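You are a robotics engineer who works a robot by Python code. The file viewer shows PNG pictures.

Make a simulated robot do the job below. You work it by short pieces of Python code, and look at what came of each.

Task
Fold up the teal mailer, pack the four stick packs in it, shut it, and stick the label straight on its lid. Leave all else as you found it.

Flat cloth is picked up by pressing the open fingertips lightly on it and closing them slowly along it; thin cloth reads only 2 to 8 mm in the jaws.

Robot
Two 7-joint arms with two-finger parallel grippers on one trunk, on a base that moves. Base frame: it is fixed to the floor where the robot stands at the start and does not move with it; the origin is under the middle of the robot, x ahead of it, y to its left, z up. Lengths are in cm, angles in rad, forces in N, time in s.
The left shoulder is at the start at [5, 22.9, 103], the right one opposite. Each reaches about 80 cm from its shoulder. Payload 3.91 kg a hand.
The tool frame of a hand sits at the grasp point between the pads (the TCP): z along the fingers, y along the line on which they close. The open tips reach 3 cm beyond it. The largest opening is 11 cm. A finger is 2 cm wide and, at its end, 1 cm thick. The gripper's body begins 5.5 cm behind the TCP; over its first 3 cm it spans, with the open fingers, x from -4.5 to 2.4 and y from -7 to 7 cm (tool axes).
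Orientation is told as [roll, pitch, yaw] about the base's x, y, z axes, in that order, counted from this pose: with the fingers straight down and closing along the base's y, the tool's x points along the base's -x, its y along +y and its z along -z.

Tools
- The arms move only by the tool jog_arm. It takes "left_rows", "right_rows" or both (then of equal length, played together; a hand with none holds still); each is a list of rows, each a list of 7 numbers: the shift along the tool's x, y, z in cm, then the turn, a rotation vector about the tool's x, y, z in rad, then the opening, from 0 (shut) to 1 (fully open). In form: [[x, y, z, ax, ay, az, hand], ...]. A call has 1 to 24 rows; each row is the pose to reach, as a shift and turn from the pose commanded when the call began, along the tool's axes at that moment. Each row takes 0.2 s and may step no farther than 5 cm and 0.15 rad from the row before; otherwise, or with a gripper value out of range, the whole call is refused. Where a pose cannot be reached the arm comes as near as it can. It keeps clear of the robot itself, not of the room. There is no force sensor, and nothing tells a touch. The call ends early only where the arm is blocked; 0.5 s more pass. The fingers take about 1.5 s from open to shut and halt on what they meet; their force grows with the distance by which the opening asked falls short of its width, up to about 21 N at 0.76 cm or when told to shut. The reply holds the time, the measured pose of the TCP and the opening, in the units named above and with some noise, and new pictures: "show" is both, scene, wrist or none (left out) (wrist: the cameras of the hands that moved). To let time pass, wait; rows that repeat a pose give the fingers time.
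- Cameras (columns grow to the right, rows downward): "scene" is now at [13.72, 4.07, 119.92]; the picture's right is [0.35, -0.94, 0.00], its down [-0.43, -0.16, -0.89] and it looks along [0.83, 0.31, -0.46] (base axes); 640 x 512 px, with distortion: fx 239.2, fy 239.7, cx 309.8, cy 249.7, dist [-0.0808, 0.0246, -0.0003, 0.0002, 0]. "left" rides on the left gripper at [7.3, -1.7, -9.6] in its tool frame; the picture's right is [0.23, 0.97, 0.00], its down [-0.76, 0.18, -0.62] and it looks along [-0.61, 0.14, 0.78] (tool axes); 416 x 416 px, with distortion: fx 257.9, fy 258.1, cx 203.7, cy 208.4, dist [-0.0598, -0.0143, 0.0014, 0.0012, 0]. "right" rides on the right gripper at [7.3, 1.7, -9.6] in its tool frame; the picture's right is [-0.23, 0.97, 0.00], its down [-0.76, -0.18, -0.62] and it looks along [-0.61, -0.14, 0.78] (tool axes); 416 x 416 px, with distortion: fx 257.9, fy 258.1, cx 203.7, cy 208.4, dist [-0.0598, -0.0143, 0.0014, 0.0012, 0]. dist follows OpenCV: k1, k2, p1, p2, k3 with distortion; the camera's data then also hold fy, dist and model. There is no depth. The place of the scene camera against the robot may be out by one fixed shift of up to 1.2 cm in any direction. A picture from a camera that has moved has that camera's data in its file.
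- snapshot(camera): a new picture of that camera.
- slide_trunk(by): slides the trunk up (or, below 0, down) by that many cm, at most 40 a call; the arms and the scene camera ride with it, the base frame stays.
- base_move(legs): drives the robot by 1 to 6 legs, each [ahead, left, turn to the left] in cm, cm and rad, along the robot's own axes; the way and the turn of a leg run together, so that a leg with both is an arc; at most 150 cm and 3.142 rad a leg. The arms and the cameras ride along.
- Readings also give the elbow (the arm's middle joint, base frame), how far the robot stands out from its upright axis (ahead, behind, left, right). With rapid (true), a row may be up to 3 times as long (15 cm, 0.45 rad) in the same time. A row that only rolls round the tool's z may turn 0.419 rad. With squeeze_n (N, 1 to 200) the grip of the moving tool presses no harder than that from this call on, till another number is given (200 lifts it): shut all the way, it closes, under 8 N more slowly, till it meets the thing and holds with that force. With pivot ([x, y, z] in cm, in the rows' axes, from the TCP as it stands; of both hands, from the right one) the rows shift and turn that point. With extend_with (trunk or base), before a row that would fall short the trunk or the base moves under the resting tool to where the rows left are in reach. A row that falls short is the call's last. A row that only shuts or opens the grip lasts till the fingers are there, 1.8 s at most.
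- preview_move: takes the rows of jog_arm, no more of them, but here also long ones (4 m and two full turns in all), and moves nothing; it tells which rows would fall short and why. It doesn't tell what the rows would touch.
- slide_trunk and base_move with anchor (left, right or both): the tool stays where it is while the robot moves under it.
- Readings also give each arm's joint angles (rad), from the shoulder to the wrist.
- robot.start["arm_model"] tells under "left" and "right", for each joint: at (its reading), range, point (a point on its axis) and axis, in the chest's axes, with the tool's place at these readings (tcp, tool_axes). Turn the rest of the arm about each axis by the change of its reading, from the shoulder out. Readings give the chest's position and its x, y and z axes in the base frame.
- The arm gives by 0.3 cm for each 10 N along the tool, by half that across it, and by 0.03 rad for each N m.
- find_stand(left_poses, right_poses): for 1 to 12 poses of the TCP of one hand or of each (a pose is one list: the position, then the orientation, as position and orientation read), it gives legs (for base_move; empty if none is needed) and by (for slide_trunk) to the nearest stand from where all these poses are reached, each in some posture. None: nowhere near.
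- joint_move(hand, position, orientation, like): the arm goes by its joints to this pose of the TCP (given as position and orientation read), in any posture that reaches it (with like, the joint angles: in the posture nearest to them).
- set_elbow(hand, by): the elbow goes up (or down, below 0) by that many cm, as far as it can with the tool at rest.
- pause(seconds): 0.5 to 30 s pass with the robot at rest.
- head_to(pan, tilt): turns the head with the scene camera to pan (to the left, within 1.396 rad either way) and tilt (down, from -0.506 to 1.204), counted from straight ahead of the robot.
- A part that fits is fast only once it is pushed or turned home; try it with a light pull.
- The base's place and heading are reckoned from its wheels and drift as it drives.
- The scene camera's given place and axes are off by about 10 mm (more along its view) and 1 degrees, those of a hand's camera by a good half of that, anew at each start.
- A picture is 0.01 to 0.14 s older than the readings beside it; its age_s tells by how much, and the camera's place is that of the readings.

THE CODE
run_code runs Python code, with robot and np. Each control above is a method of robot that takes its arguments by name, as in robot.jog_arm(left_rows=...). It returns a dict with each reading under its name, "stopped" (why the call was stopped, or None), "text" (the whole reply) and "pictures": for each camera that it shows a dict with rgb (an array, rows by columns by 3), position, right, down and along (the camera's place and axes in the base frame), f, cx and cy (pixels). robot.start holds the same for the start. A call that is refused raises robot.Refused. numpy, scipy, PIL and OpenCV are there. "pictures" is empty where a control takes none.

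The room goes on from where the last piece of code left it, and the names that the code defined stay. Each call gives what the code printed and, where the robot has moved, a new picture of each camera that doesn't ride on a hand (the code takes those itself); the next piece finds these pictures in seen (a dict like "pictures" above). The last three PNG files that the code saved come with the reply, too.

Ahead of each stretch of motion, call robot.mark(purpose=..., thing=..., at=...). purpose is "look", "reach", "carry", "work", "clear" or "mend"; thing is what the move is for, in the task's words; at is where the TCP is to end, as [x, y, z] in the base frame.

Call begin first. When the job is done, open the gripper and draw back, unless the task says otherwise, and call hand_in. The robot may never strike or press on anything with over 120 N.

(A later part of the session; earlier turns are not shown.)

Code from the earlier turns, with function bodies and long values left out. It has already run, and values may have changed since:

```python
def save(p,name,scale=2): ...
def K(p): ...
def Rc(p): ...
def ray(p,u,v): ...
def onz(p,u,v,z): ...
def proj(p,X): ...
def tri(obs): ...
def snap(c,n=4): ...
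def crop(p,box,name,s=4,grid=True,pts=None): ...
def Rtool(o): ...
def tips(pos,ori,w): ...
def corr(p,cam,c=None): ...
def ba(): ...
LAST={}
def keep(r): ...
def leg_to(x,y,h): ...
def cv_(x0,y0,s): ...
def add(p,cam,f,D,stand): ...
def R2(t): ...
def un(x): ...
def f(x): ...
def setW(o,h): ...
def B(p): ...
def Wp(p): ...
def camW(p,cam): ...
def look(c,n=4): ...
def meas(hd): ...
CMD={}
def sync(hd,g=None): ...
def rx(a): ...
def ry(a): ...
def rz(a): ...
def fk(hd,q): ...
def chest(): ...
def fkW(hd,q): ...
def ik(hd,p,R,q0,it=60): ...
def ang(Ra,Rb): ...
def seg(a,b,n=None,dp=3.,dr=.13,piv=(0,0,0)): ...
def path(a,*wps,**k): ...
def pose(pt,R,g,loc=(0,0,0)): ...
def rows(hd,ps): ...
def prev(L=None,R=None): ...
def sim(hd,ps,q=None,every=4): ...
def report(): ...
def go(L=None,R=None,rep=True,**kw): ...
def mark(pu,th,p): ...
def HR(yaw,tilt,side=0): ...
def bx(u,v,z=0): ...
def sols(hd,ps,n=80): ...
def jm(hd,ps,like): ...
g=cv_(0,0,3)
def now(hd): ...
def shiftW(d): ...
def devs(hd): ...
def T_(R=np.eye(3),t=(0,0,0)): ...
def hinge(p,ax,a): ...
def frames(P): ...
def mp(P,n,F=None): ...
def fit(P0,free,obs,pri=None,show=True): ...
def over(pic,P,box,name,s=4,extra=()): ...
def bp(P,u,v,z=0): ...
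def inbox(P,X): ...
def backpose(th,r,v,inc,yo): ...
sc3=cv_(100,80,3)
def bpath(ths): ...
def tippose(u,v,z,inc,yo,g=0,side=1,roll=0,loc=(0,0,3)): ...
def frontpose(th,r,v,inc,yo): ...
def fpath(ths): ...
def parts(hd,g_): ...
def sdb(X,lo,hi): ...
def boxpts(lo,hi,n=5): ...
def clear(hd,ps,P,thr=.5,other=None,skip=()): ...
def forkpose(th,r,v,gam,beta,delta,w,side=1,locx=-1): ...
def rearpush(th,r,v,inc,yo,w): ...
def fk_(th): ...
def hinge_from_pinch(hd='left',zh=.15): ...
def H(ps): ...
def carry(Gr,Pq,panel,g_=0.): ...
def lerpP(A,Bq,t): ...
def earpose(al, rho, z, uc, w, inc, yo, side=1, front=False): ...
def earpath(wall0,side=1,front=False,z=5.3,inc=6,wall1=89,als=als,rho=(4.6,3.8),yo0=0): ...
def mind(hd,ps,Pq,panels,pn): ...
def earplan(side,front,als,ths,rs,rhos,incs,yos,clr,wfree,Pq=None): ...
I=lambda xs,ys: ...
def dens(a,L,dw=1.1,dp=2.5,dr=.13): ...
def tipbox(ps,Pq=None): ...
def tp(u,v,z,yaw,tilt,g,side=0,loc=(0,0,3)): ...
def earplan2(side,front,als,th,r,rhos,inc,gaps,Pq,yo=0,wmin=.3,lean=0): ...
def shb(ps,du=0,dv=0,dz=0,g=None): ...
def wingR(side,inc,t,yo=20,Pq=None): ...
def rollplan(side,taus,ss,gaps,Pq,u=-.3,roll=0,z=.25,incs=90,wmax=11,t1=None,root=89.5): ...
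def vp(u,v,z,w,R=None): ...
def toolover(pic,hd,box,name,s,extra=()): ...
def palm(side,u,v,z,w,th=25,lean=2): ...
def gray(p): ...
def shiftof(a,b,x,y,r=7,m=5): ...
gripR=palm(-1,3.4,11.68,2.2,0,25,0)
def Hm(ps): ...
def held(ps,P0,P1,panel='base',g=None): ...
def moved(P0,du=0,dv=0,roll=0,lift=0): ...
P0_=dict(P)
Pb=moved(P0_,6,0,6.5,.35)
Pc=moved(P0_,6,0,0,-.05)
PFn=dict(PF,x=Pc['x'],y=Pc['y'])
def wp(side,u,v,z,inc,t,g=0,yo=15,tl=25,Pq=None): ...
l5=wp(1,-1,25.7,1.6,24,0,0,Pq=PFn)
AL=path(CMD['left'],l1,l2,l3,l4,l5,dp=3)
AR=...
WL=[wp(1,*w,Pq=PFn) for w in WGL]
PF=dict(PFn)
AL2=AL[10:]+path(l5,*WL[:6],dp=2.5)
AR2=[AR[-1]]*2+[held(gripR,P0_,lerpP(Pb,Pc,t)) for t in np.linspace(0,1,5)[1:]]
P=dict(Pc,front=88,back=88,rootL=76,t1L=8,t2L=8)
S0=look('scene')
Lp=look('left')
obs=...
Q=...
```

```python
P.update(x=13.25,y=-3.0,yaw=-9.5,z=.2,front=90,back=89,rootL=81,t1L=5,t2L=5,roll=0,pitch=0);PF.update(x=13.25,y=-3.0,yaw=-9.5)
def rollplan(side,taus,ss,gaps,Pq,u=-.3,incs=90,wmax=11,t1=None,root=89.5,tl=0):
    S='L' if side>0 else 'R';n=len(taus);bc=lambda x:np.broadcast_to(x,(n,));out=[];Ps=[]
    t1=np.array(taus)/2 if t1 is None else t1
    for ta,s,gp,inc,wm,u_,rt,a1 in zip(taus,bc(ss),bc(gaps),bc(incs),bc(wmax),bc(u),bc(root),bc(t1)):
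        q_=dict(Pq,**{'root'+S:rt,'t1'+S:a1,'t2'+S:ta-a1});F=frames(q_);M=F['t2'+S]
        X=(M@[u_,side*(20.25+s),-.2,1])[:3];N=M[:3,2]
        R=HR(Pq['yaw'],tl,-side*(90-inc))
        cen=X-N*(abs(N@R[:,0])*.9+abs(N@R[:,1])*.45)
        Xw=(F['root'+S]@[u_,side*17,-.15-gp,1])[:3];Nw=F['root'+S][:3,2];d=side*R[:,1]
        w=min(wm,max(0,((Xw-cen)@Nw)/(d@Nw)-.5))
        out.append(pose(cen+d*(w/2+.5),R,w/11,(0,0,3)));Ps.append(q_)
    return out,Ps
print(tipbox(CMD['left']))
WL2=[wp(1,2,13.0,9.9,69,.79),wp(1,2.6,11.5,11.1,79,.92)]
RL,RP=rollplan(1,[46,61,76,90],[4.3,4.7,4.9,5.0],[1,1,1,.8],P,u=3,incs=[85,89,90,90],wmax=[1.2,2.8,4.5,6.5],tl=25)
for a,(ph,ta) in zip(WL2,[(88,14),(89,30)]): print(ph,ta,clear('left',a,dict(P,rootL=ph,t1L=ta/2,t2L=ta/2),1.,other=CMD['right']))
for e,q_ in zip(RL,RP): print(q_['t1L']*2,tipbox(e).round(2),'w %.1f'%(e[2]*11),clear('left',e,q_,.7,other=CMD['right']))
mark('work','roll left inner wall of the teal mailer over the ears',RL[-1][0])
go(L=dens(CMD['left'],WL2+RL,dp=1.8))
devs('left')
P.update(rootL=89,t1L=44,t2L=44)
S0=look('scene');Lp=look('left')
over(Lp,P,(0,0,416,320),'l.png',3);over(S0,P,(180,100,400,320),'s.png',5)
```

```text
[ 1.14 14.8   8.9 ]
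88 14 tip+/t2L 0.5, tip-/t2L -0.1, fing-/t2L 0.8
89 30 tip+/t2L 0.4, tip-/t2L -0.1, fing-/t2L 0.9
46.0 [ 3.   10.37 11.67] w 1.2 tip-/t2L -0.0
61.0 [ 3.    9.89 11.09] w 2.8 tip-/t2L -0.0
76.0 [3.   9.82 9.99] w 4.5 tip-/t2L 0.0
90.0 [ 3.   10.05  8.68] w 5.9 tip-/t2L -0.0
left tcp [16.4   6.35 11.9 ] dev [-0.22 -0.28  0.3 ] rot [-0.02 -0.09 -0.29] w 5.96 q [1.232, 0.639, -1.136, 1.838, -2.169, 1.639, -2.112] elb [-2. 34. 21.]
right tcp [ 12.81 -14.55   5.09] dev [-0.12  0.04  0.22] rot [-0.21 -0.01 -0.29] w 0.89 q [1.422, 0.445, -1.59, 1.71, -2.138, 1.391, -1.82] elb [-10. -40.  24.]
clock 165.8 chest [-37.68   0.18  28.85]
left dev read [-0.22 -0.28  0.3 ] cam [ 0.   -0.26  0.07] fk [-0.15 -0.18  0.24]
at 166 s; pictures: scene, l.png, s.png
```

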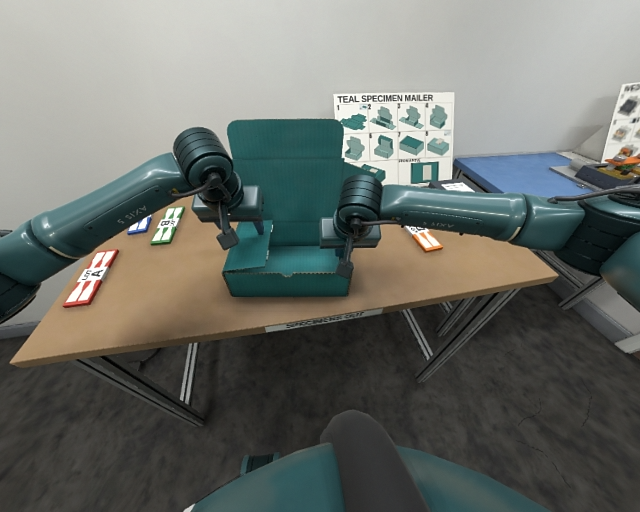

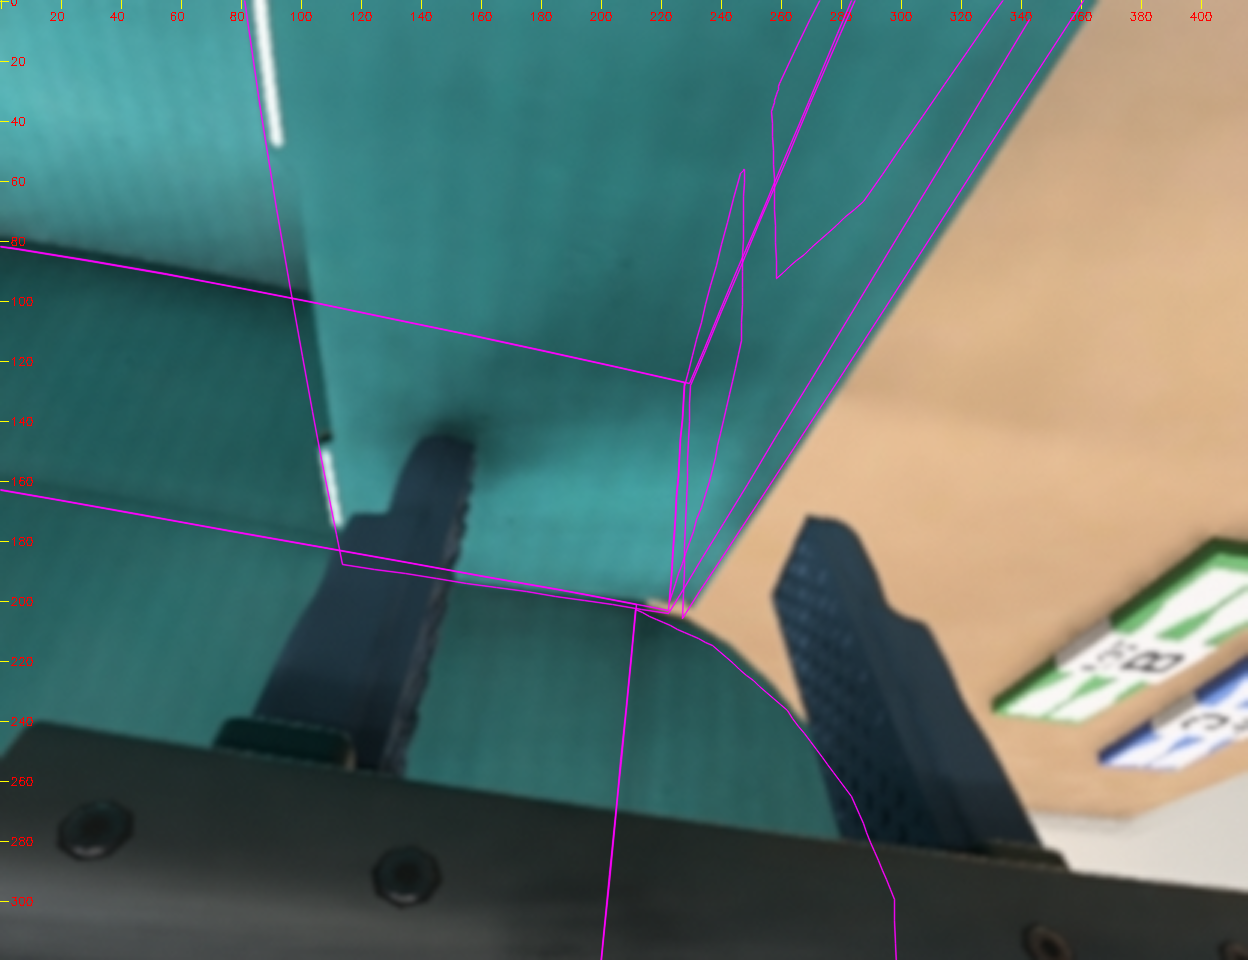

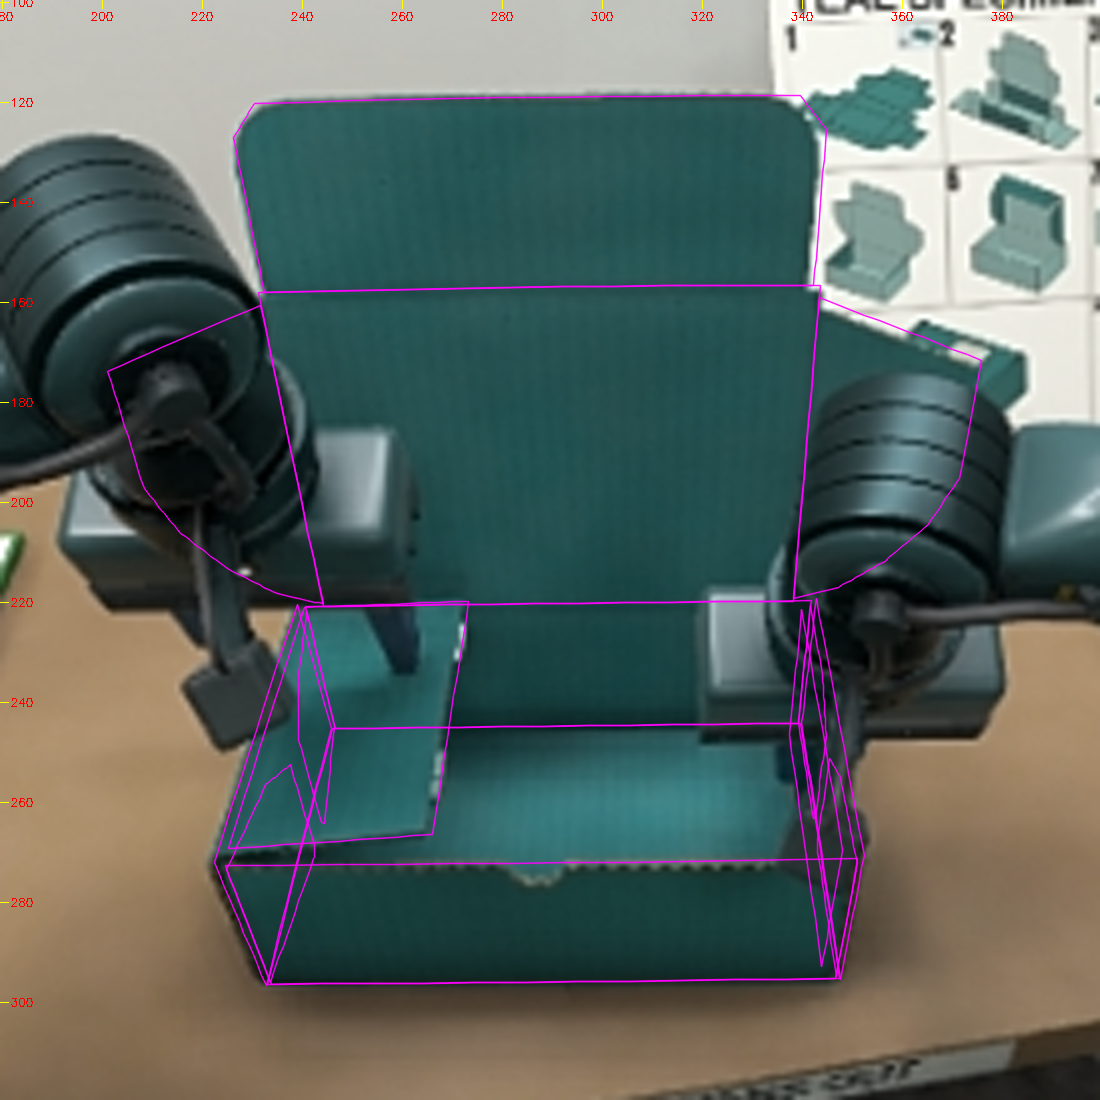

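```python
taus=[103,116,129,140,150,158,165,170]
RL,RP=rollplan(1,taus,[5.0,5.0,5.0,5.0,5.0,5.1,5.2,5.2],[.7,.5,.4,.35,.3,.25,.2,.15],P,u=3,tl=25,t1=[50,55,60,62,62,60,56,52])
for e,q_ in zip(RL,RP): print(q_['t1L']+q_['t2L'],tipbox(e).round(2),'w %.1f'%(e[2]*11),clear('left',e,q_,.5,other=CMD['right']))
go(L=RL[:4],rep=False);d=meas('left')[0]-CMD['left'][0];print(d)
if np.linalg.norm(d)<.7:
    go(L=RL[4:])
devs('left')
P.update(t1L=52,t2L=116)
S0=look('scene');Lp=look('left');Rp=look('right')
over(Lp,P,(0,0,416,320),'l.png',3);over(S0,P,(180,100,400,320),'s.png',5)
```

```text
103 [3.   9.96 7.58] w 5.9 tip-/t2L 0.0
116 [3.   9.94 6.47] w 5.5 tip+/rootL 0.4, tip-/t2L 0.1
129 [ 3.   10.08  5.4 ] w 5.0 tip+/rootL 0.3, fing+/rootL 0.3, tip-/t2L 0.0
140 [ 3.   10.32  4.59] w 4.4 tip+/rootL 0.3, fing+/rootL 0.3, tip-/t2L -0.0
150 [ 3.   10.61  3.97] w 3.7 tip+/rootL 0.2, fing+/rootL 0.2, tip-/t2L -0.0
158 [ 3.   10.87  3.48] w 3.1 tip+/rootL 0.2, fing+/rootL 0.2, tip-/t2L 0.0
165 [ 3.   11.13  3.13] w 2.5 tip+/rootL 0.1, fing+/rootL 0.1, tip-/t2L -0.0
170 [ 3.   11.35  3.  ] w 2.0 tip+/rootL 0.1, fing+/rootL 0.1, tip-/t2L -0.1, fing-/t2L 0.4
[-0.37 -0.28  3.2 ]
left dev read [-0.37 -0.28  3.2 ] cam [-0.05 -0.09  3.11] fk [-0.23 -0.26  3.15]
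at 167 s; pictures: scene, l.png, s.png
```

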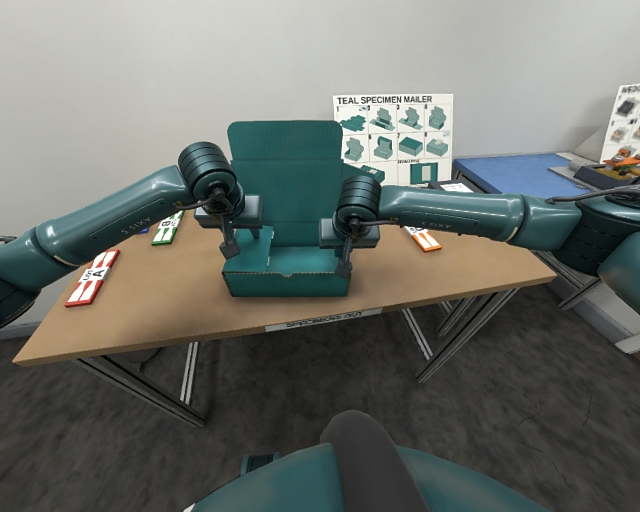

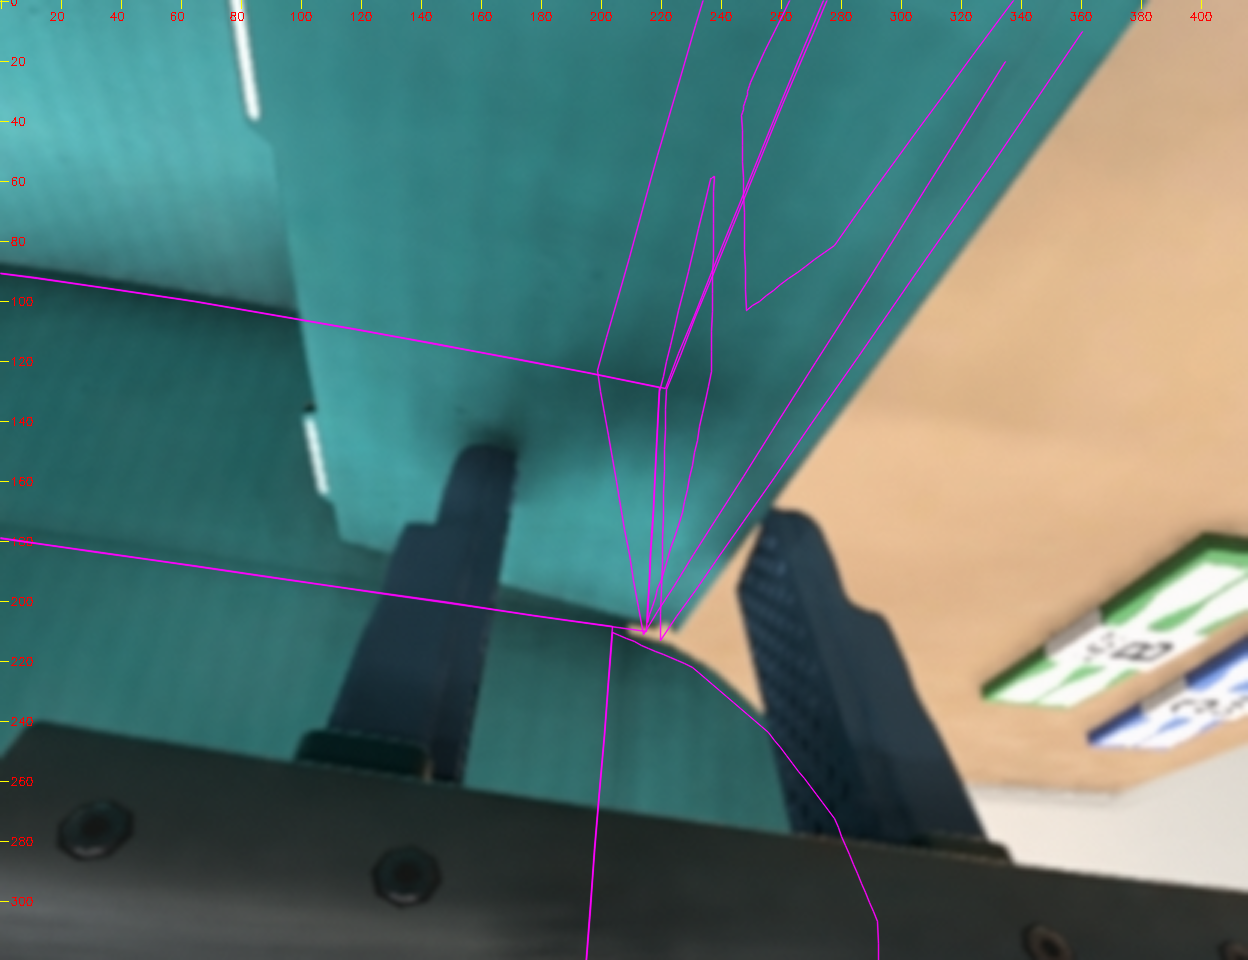

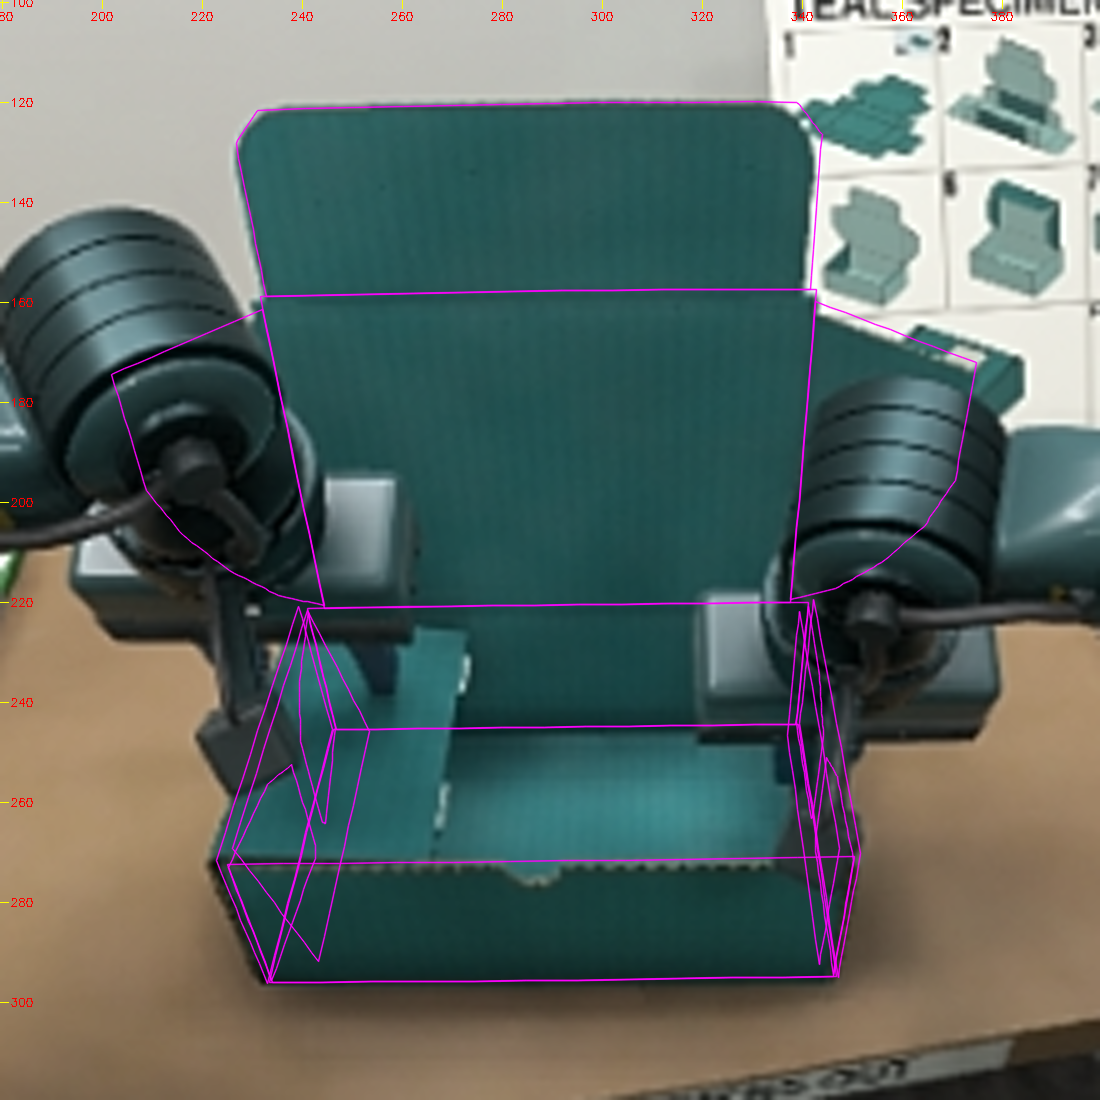

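```python
Lj,Sj,Rj=Lp,S0,Rp
p,R=meas('left');print(inbox(dict(PF,z=0),p+R@[0,0,3]))
up=shb(RL[3],0,0,3.3)
mark('mend','ease the press on the left inner wall',up[0])
go(L=seg(CMD['left'],up,2));devs('left')
S0=look('scene',8);Lp=look('left',8);Rp=look('right',8)
crop(Rj,(0,0,416,320),'r.png',3);crop(S0,(205,215,295,305),'s.png',10);crop(Sj,(205,215,295,305),'s0.png',10)
```

```text
[ 2.79 10.08  8.04]
left tcp [16.49  6.6  10.89] dev [-0.17 -0.3   0.08] rot [ 0.65 -0.21 -0.15] w 4.41 q [1.227, 0.649, -1.155, 1.84, -2.178, 1.627, -2.112] elb [-2. 35. 21.]
right tcp [ 12.79 -14.66   4.98] dev [-0.14 -0.07  0.11] rot [-0.26  0.   -0.2 ] w 0.89 q [1.422, 0.447, -1.59, 1.714, -2.138, 1.391, -1.82] elb [-10. -39.  24.]
clock 168.0 chest [-37.68   0.12  28.73]
left dev read [-0.17 -0.3   0.08] cam [-0.12 -0.03  0.09] fk [-0.18 -0.15  0.11]
at 168 s; pictures: scene, r.png, s.png, s0.png
```

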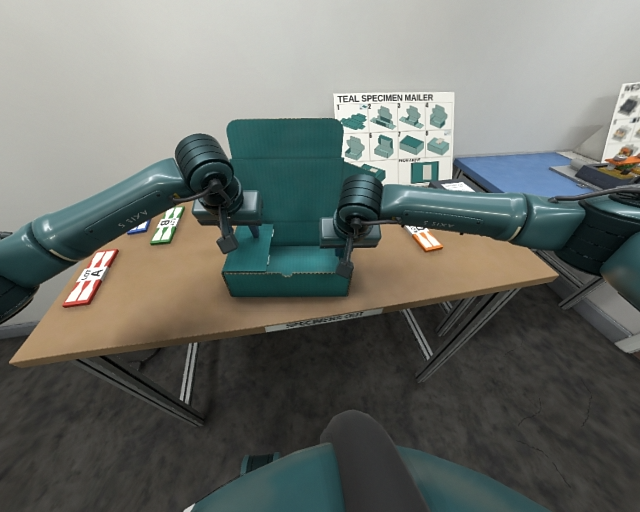

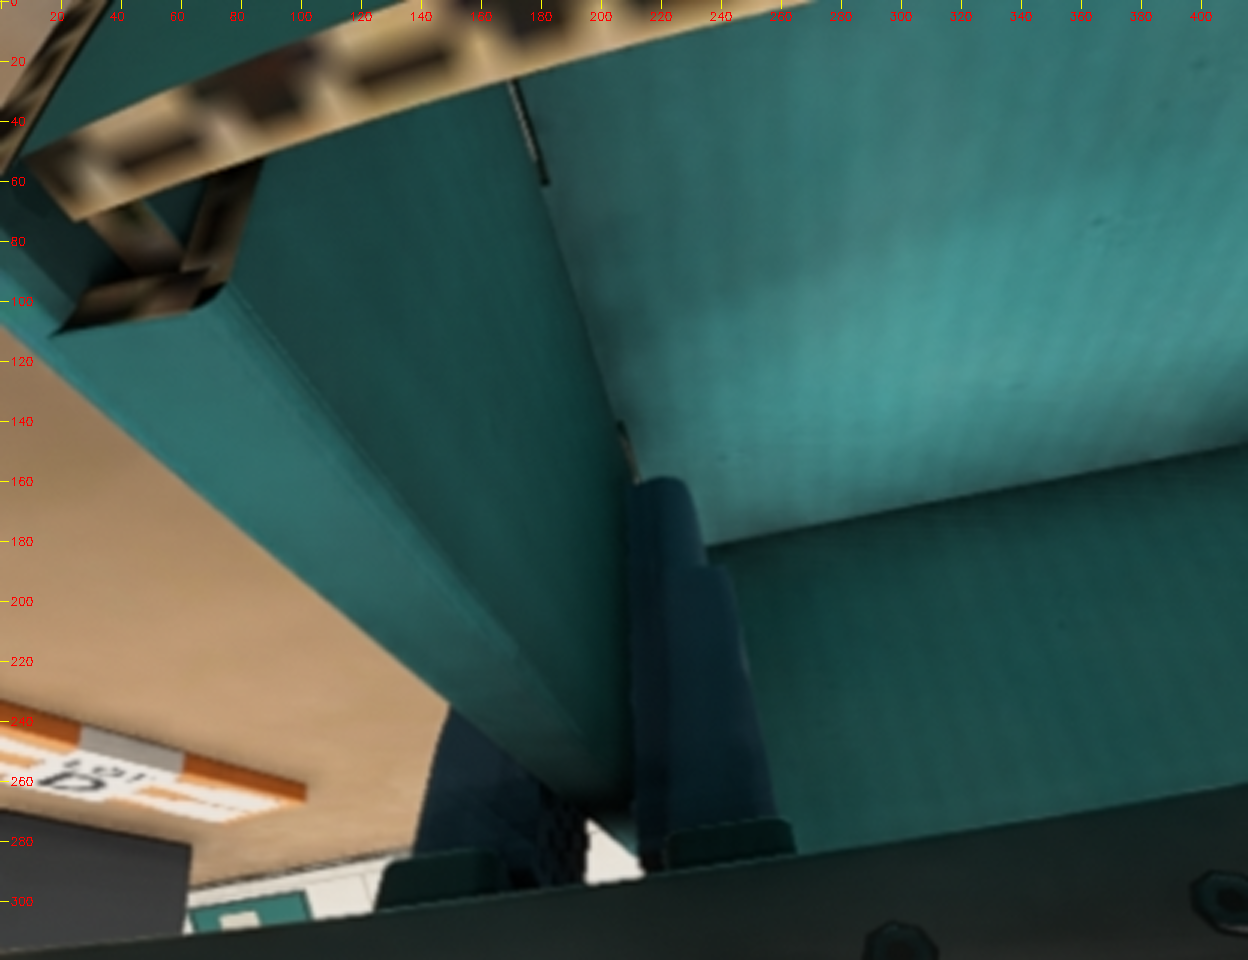

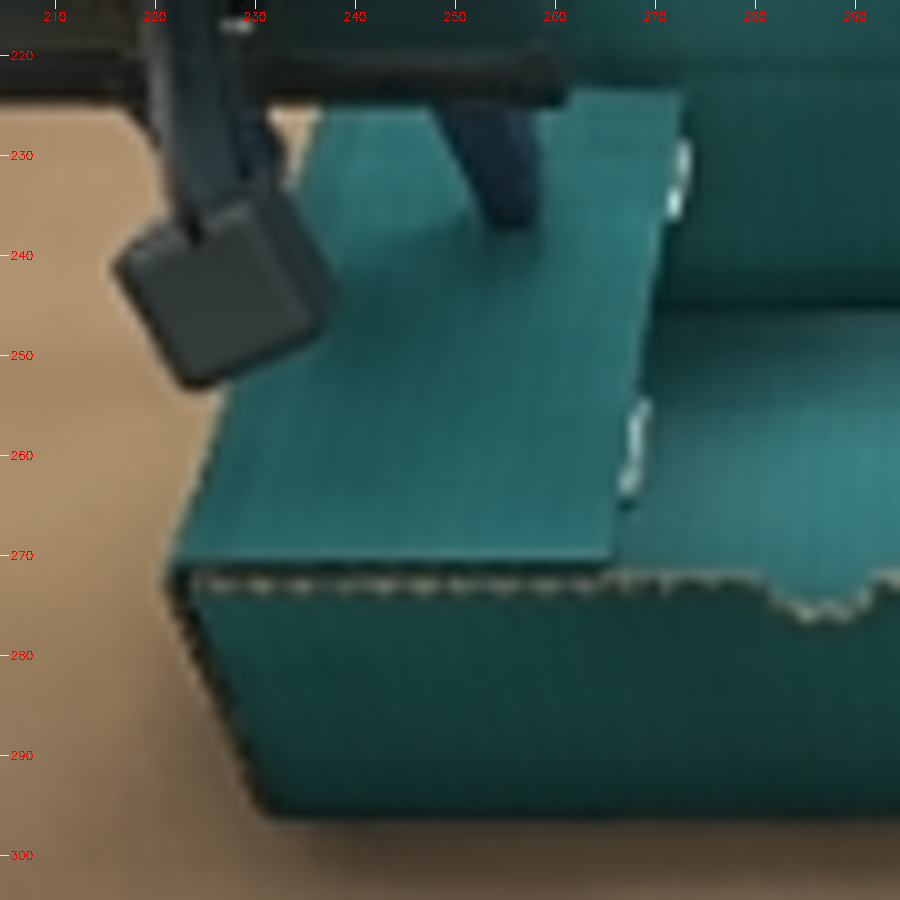

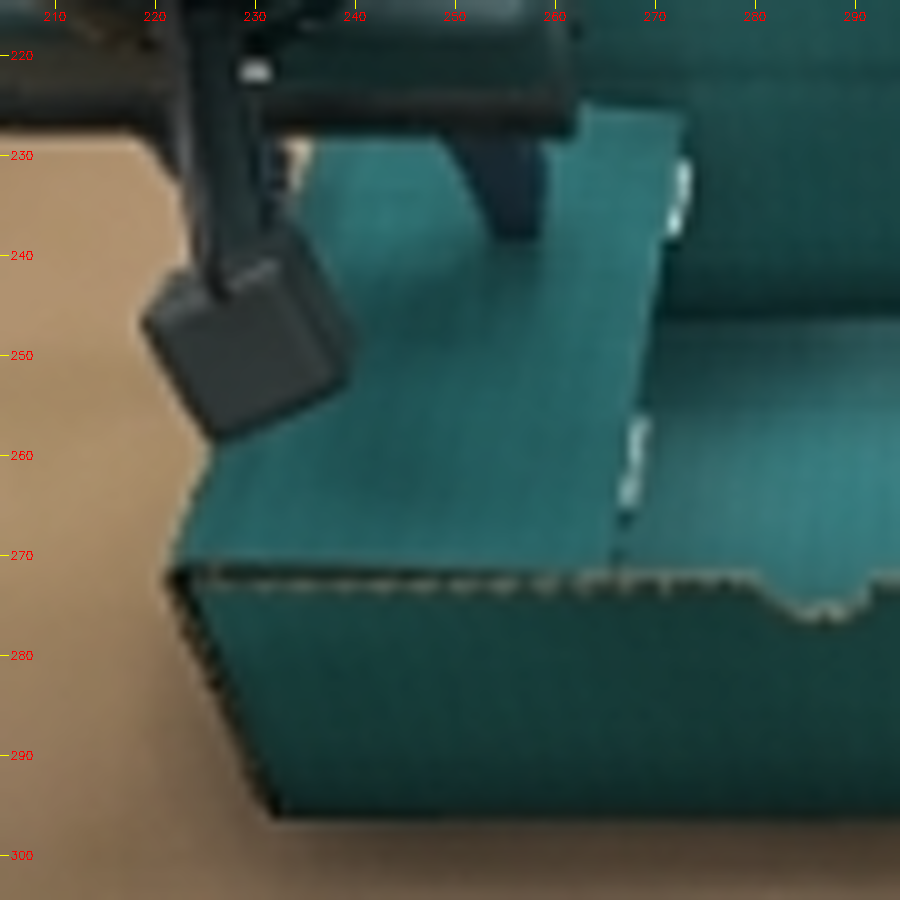

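```python
P.update(t1L=45,t2L=53,rootL=88)
crop(Lj,(200,110,320,250),'lj.png',7);crop(Lp,(200,110,320,250),'l.png',7)
for nm,pic,px in(('jam',Lj,[(1150,0),(770,505),(680,630)]),):
    for x in px:
        X=onz(pic,*g(*x),7.75);print(nm,inbox(dict(PF,z=0),X))
p,R=meas('left');w=LAST['left_gripper_width']
print('outer pad corners now',inbox(dict(PF,z=0),p+R@[1,w/2,3]),inbox(dict(PF,z=0),p+R@[-1,w/2,3]))
```

```text
jam [-6.81 12.7   7.75]
jam [ 1.93 12.57  7.75]
jam [ 7.76 12.6   7.75]
outer pad corners now [ 1.99 12.24  7.77] [ 3.8  12.23  8.62]
at 168 s; pictures: lj.png, l.png
```

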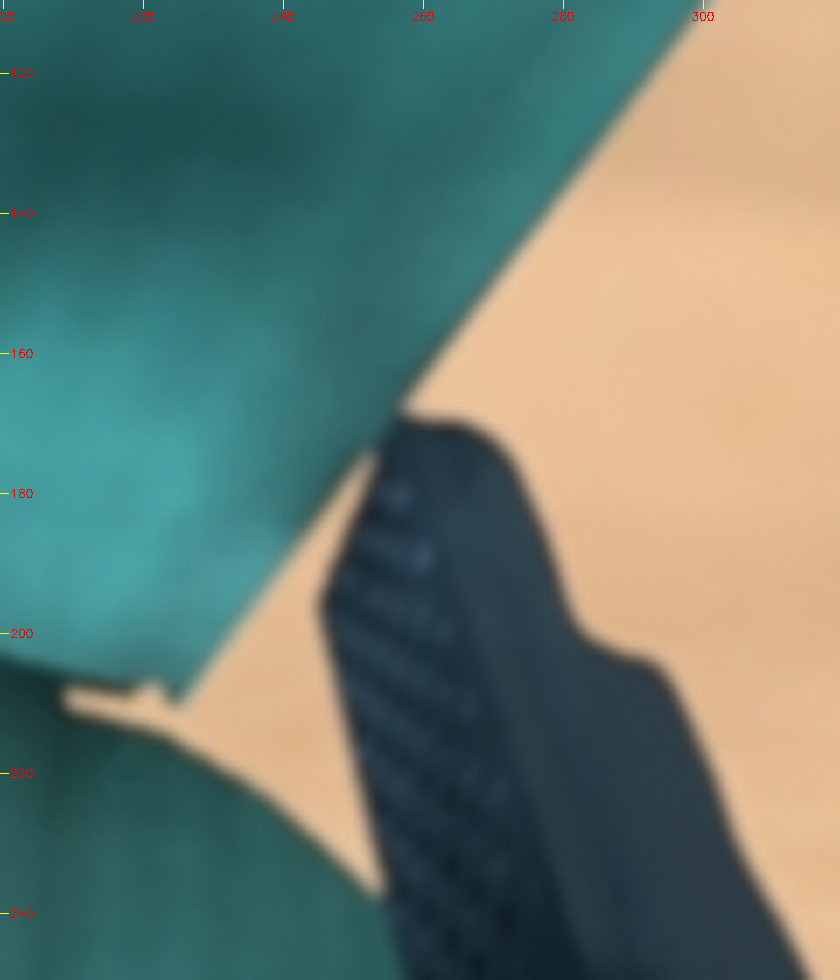

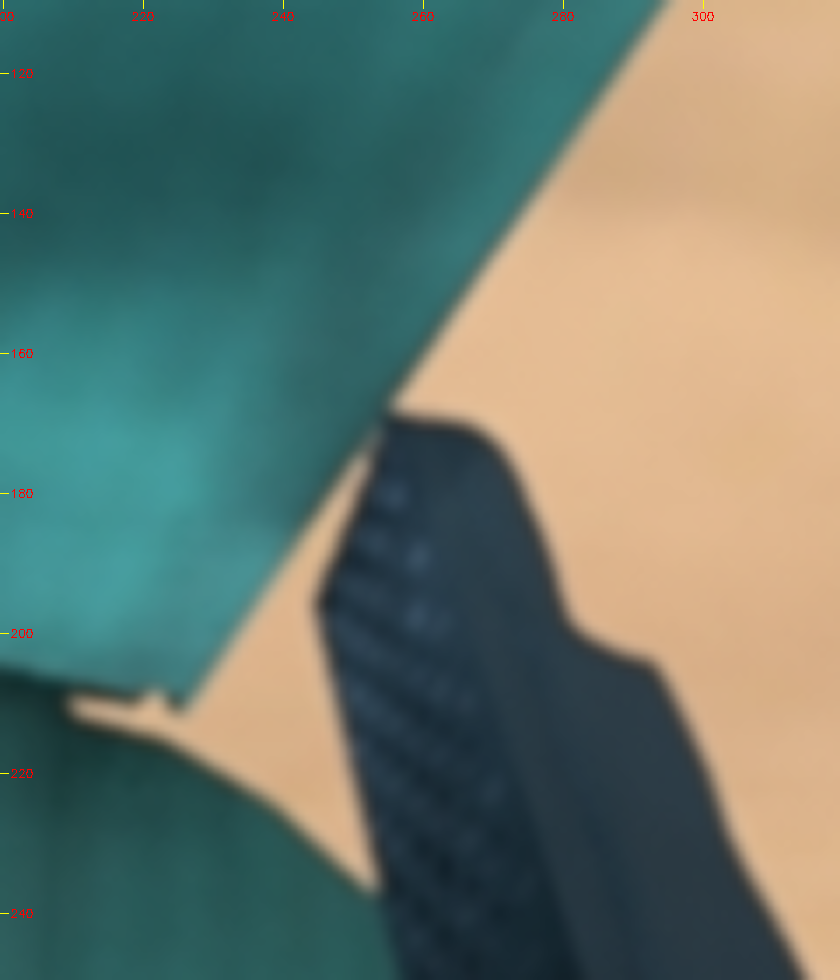

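```python
mark('work','roll left inner wall of the teal mailer down over the ears',RL[-1][0])
go(L=[palm(1,3,10.45,8.35,6.2,25,0),palm(1,3,10.4,7.9,6.3,25,0),palm(1,3,10.35,7.2,6.2,25,0)])
devs('left')
Lp=look('left');over(Lp,dict(P,t1L=50,t2L=57),(0,0,416,320),'l.png',3)
```

```text
left tcp [16.66  6.81 10.1 ] dev [-0.   -0.12  0.18] rot [ 0.14 -0.12 -0.16] w 6.19 q [1.213, 0.653, -1.161, 1.833, -2.187, 1.604, -2.112] elb [-2. 35. 21.]
right tcp [ 12.81 -14.67   4.98] dev [-0.12 -0.09  0.11] rot [-0.26  0.   -0.2 ] w 0.89 q [1.422, 0.447, -1.59, 1.712, -2.138, 1.389, -1.822] elb [-10. -39.  24.]
clock 168.9 chest [-37.78   0.11  28.75]
left dev read [-0.   -0.12  0.18] cam [-0.07  0.03  0.18] fk [-0.11 -0.13  0.23]
at 169 s; pictures: scene, l.png
```

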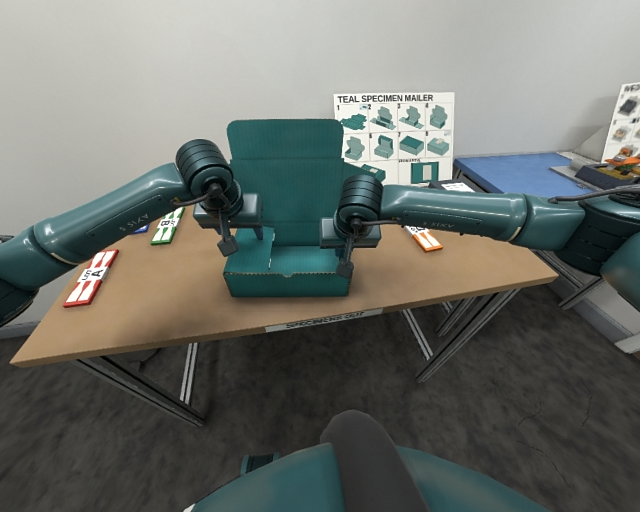

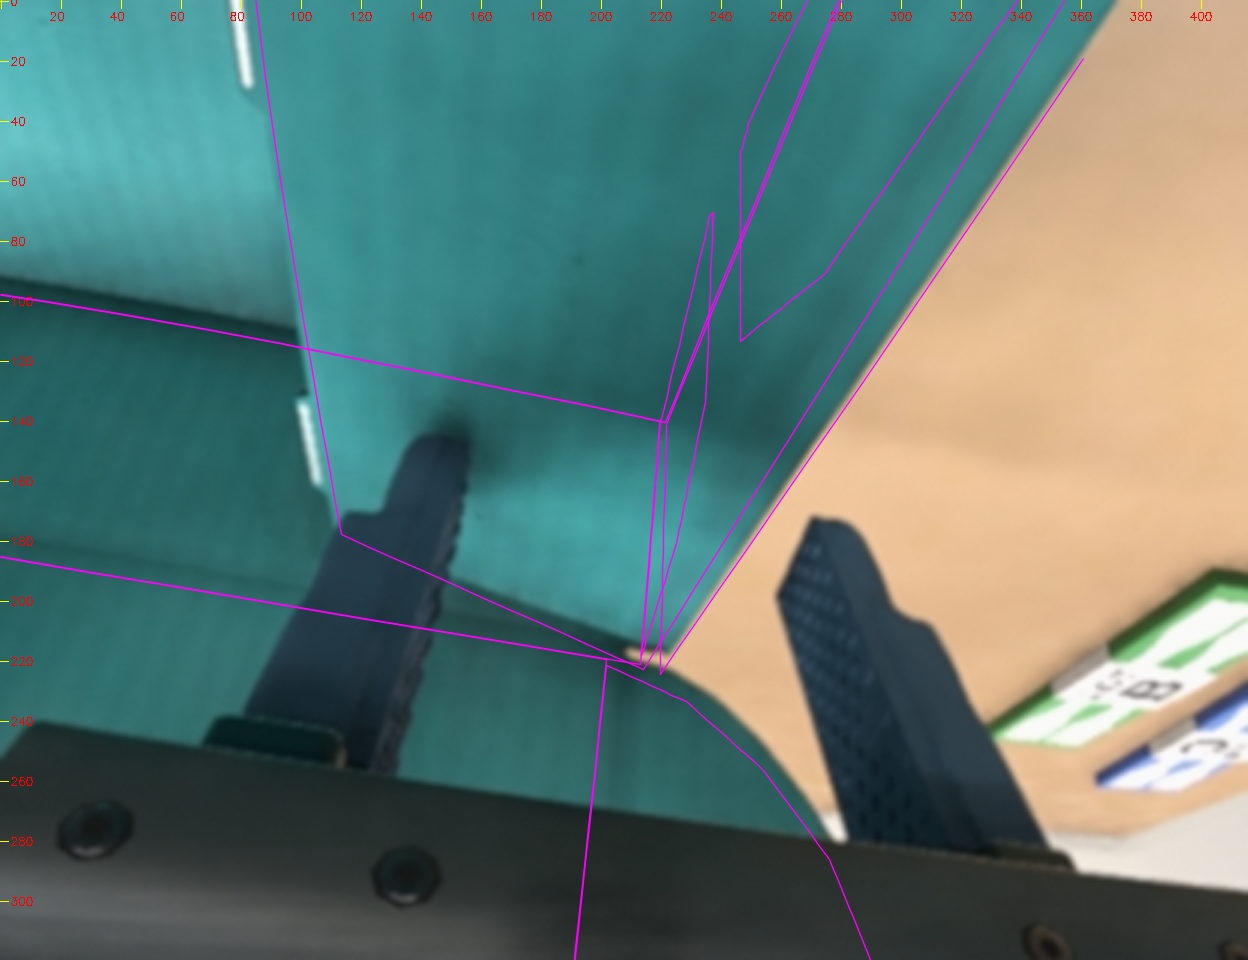

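```python
def guarded(hd,ps,k=2,lim=.75,**kw):
    for i in range(0,len(ps),k):
        ok=go(rep=False,**{hd[0].upper():ps[i:i+k]},**kw);d=meas(hd)[0]-CMD[hd][0];print(i,'dev',d.round(2),'w',LAST[hd+'_gripper_width'])
        if not ok or np.linalg.norm(d)>lim: print('HALT');return False
    return True
RL,RP=rollplan(1,[118,129,140,150,158,165],[4.9,5.0,5.0,5.0,5.1,5.2],[.6,.4,.3,.25,.2,.15],P,u=3,tl=25,t1=[55,60,62,62,60,56])
guarded('left',RL,2)
S0=look('scene');Lp=look('left')
over(Lp,dict(P,t1L=56,t2L=108,rootL=89.5),(0,0,416,320),'l.png',3);crop(S0,(205,195,315,305),'s.png',9)
```

```text
0 dev [-0.02 -0.19  0.39] w 5.03
2 dev [-0.11 -0.15  0.41] w 3.8
4 dev [ 0.   -0.13  0.45] w 2.55
at 171 s; pictures: scene, l.png, s.png
```

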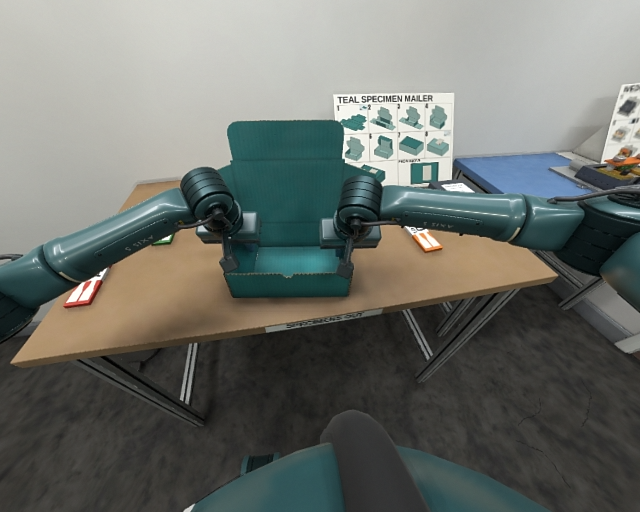

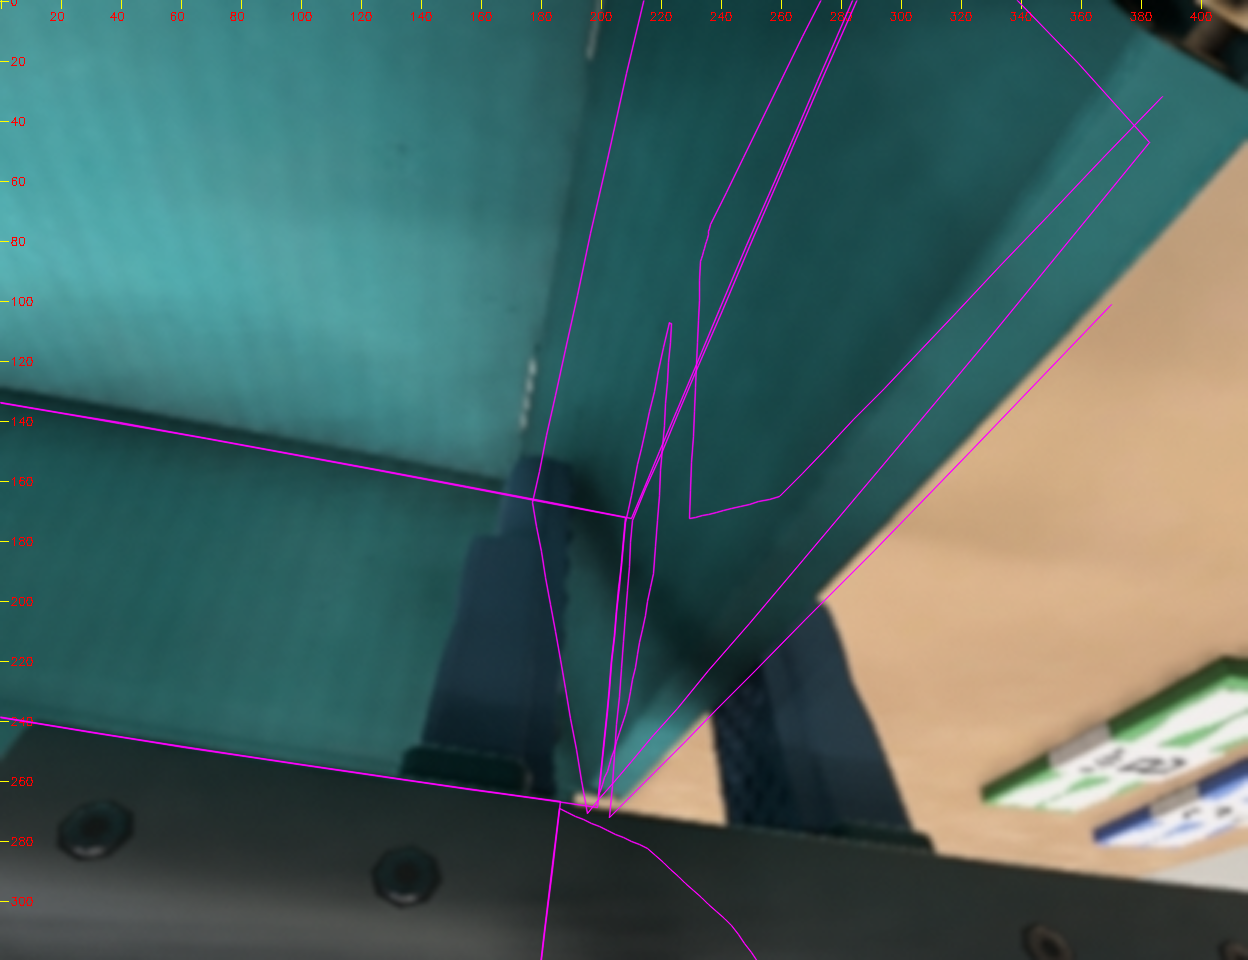

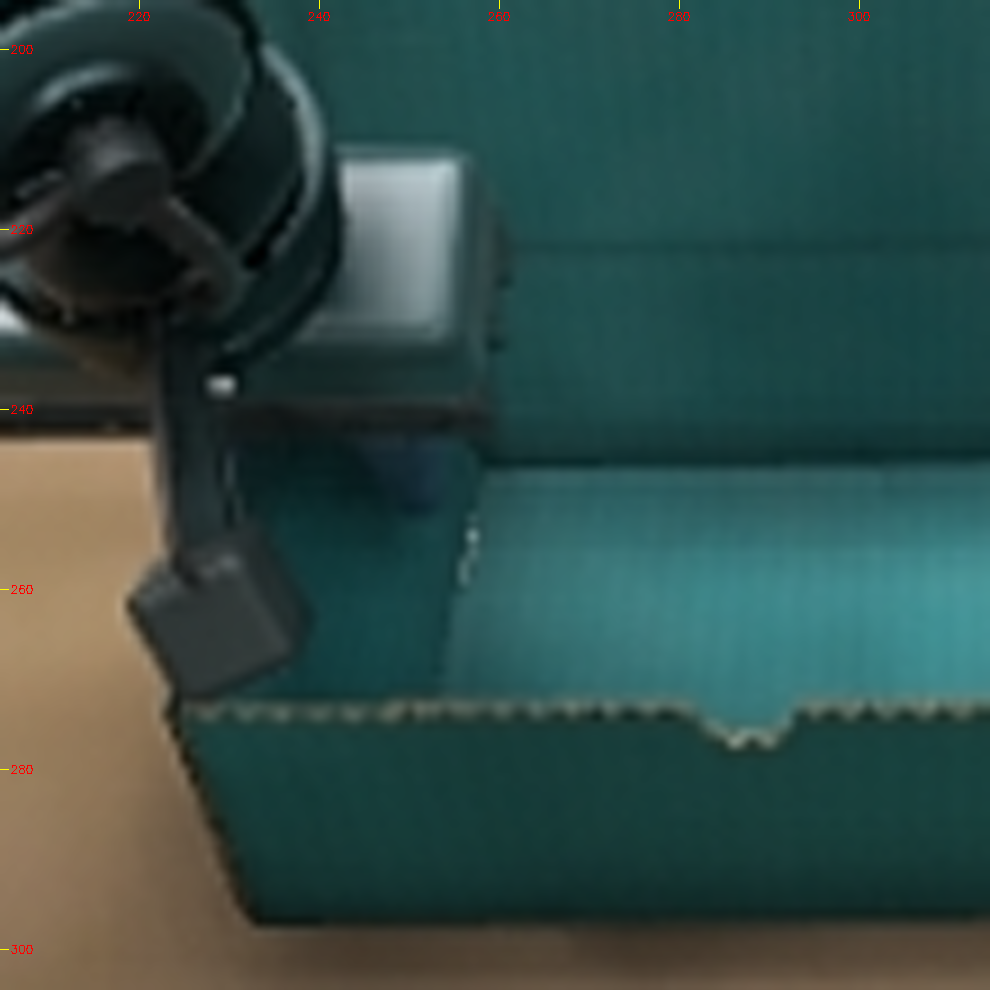

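```python
mark('work','press left inner wall out and its top down till the tabs click',palm(1,3,11.68,1.2,0)[0])
go(L=[palm(1,3,11.45,3.6,1.8,25,.5),palm(1,3,11.65,3.7,.9,25,1.2),palm(1,3,11.68,3.7,0,25,1.5),palm(1,3,11.68,3.7,0,25,1.5)])
S0=look('scene');Lp=look('left',8)
crop(Lp,(130,0,416,300),'l.png',4)
```

```text
left tcp [16.73  7.92  6.59] dev [-0.14 -0.25  0.17] rot [-1.23 -0.12 -0.21] w 2.17 q [1.129, 0.688, -1.173, 1.836, -2.253, 1.529, -2.128] elb [-4. 36. 19.]
right tcp [ 12.81 -14.52   5.01] dev [-0.12  0.07  0.14] rot [-0.01 -0.04 -0.13] w 0.89 q [1.419, 0.447, -1.59, 1.712, -2.14, 1.386, -1.82] elb [-10. -39.  24.]
clock 172.4 chest [-37.72   0.08  28.93]
at 172 s; pictures: scene, l.png
```

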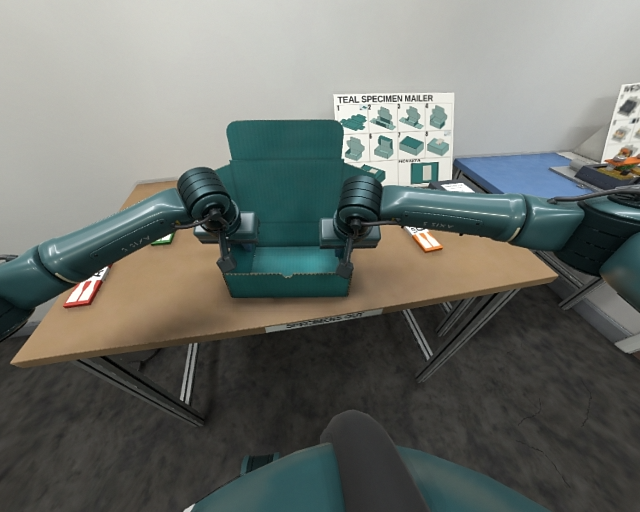

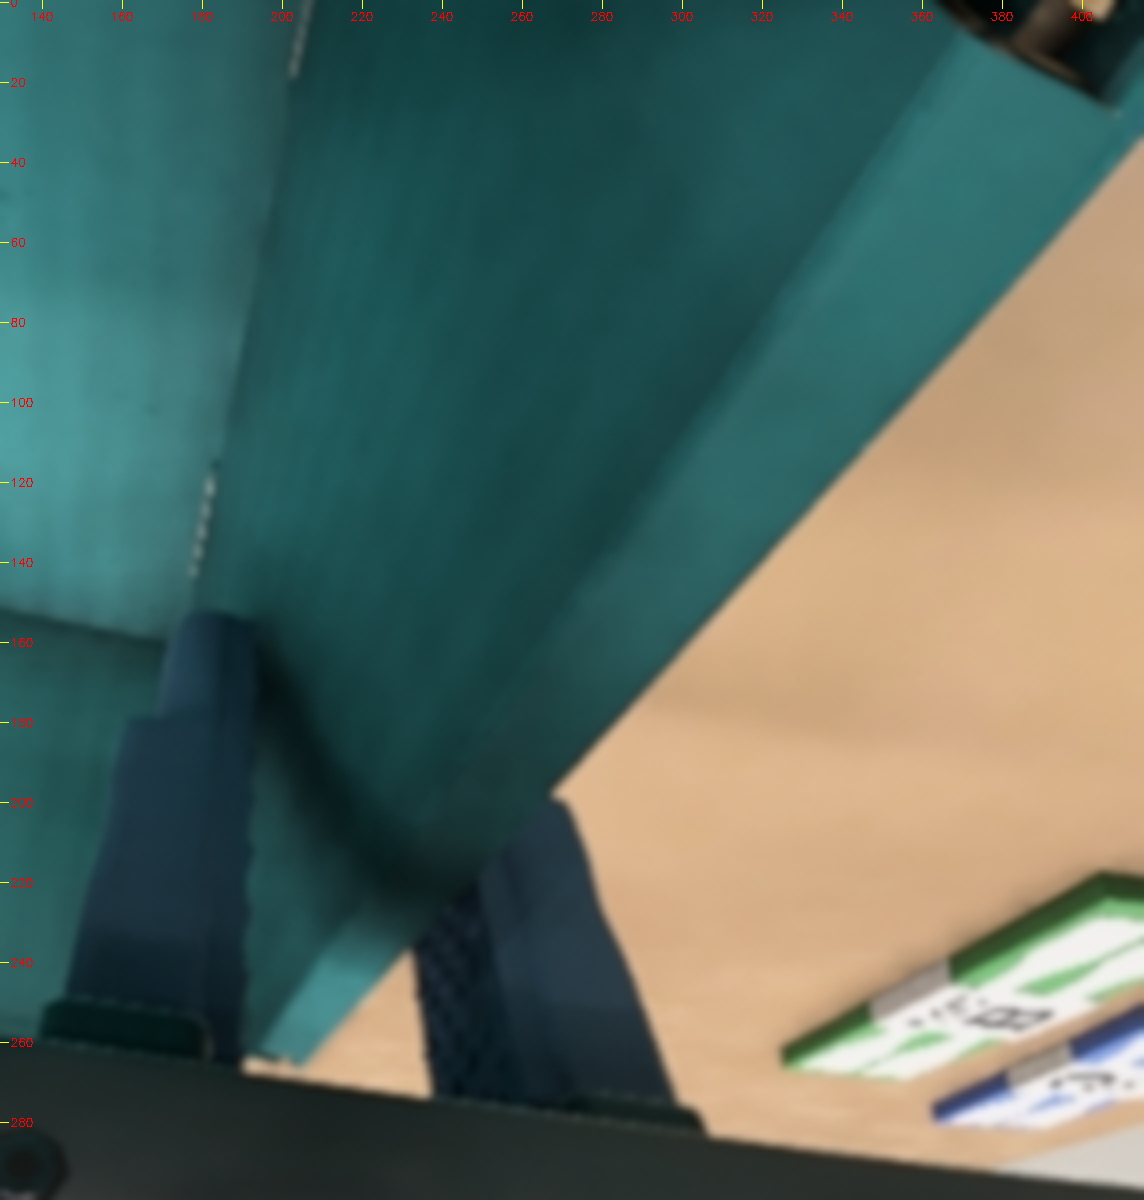

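```python
go(L=[palm(1,3,11.65,3.8,0,25,-1.5),palm(1,3,11.65,3.85,0,25,-4),palm(1,3,11.65,3.85,0,25,-4)])
Lp=look('left',8)
crop(Lp,(130,0,416,300),'l.png',4)
```

```text
left tcp [16.84  8.43  6.69] dev [-0.08  0.04  0.13] rot [ 0.05 -0.05  0.1 ] w 1.65 q [1.107, 0.726, -1.138, 1.845, -2.208, 1.471, -2.135] elb [-4. 37. 19.]
right tcp [ 12.81 -14.68   5.02] dev [-0.12 -0.1   0.15] rot [-0.15  0.04  0.08] w 0.89 q [1.421, 0.449, -1.592, 1.712, -2.14, 1.386, -1.824] elb [-10. -40.  25.]
clock 173.6 chest [-37.72   0.11  28.93]
at 174 s; pictures: scene, l.png
```

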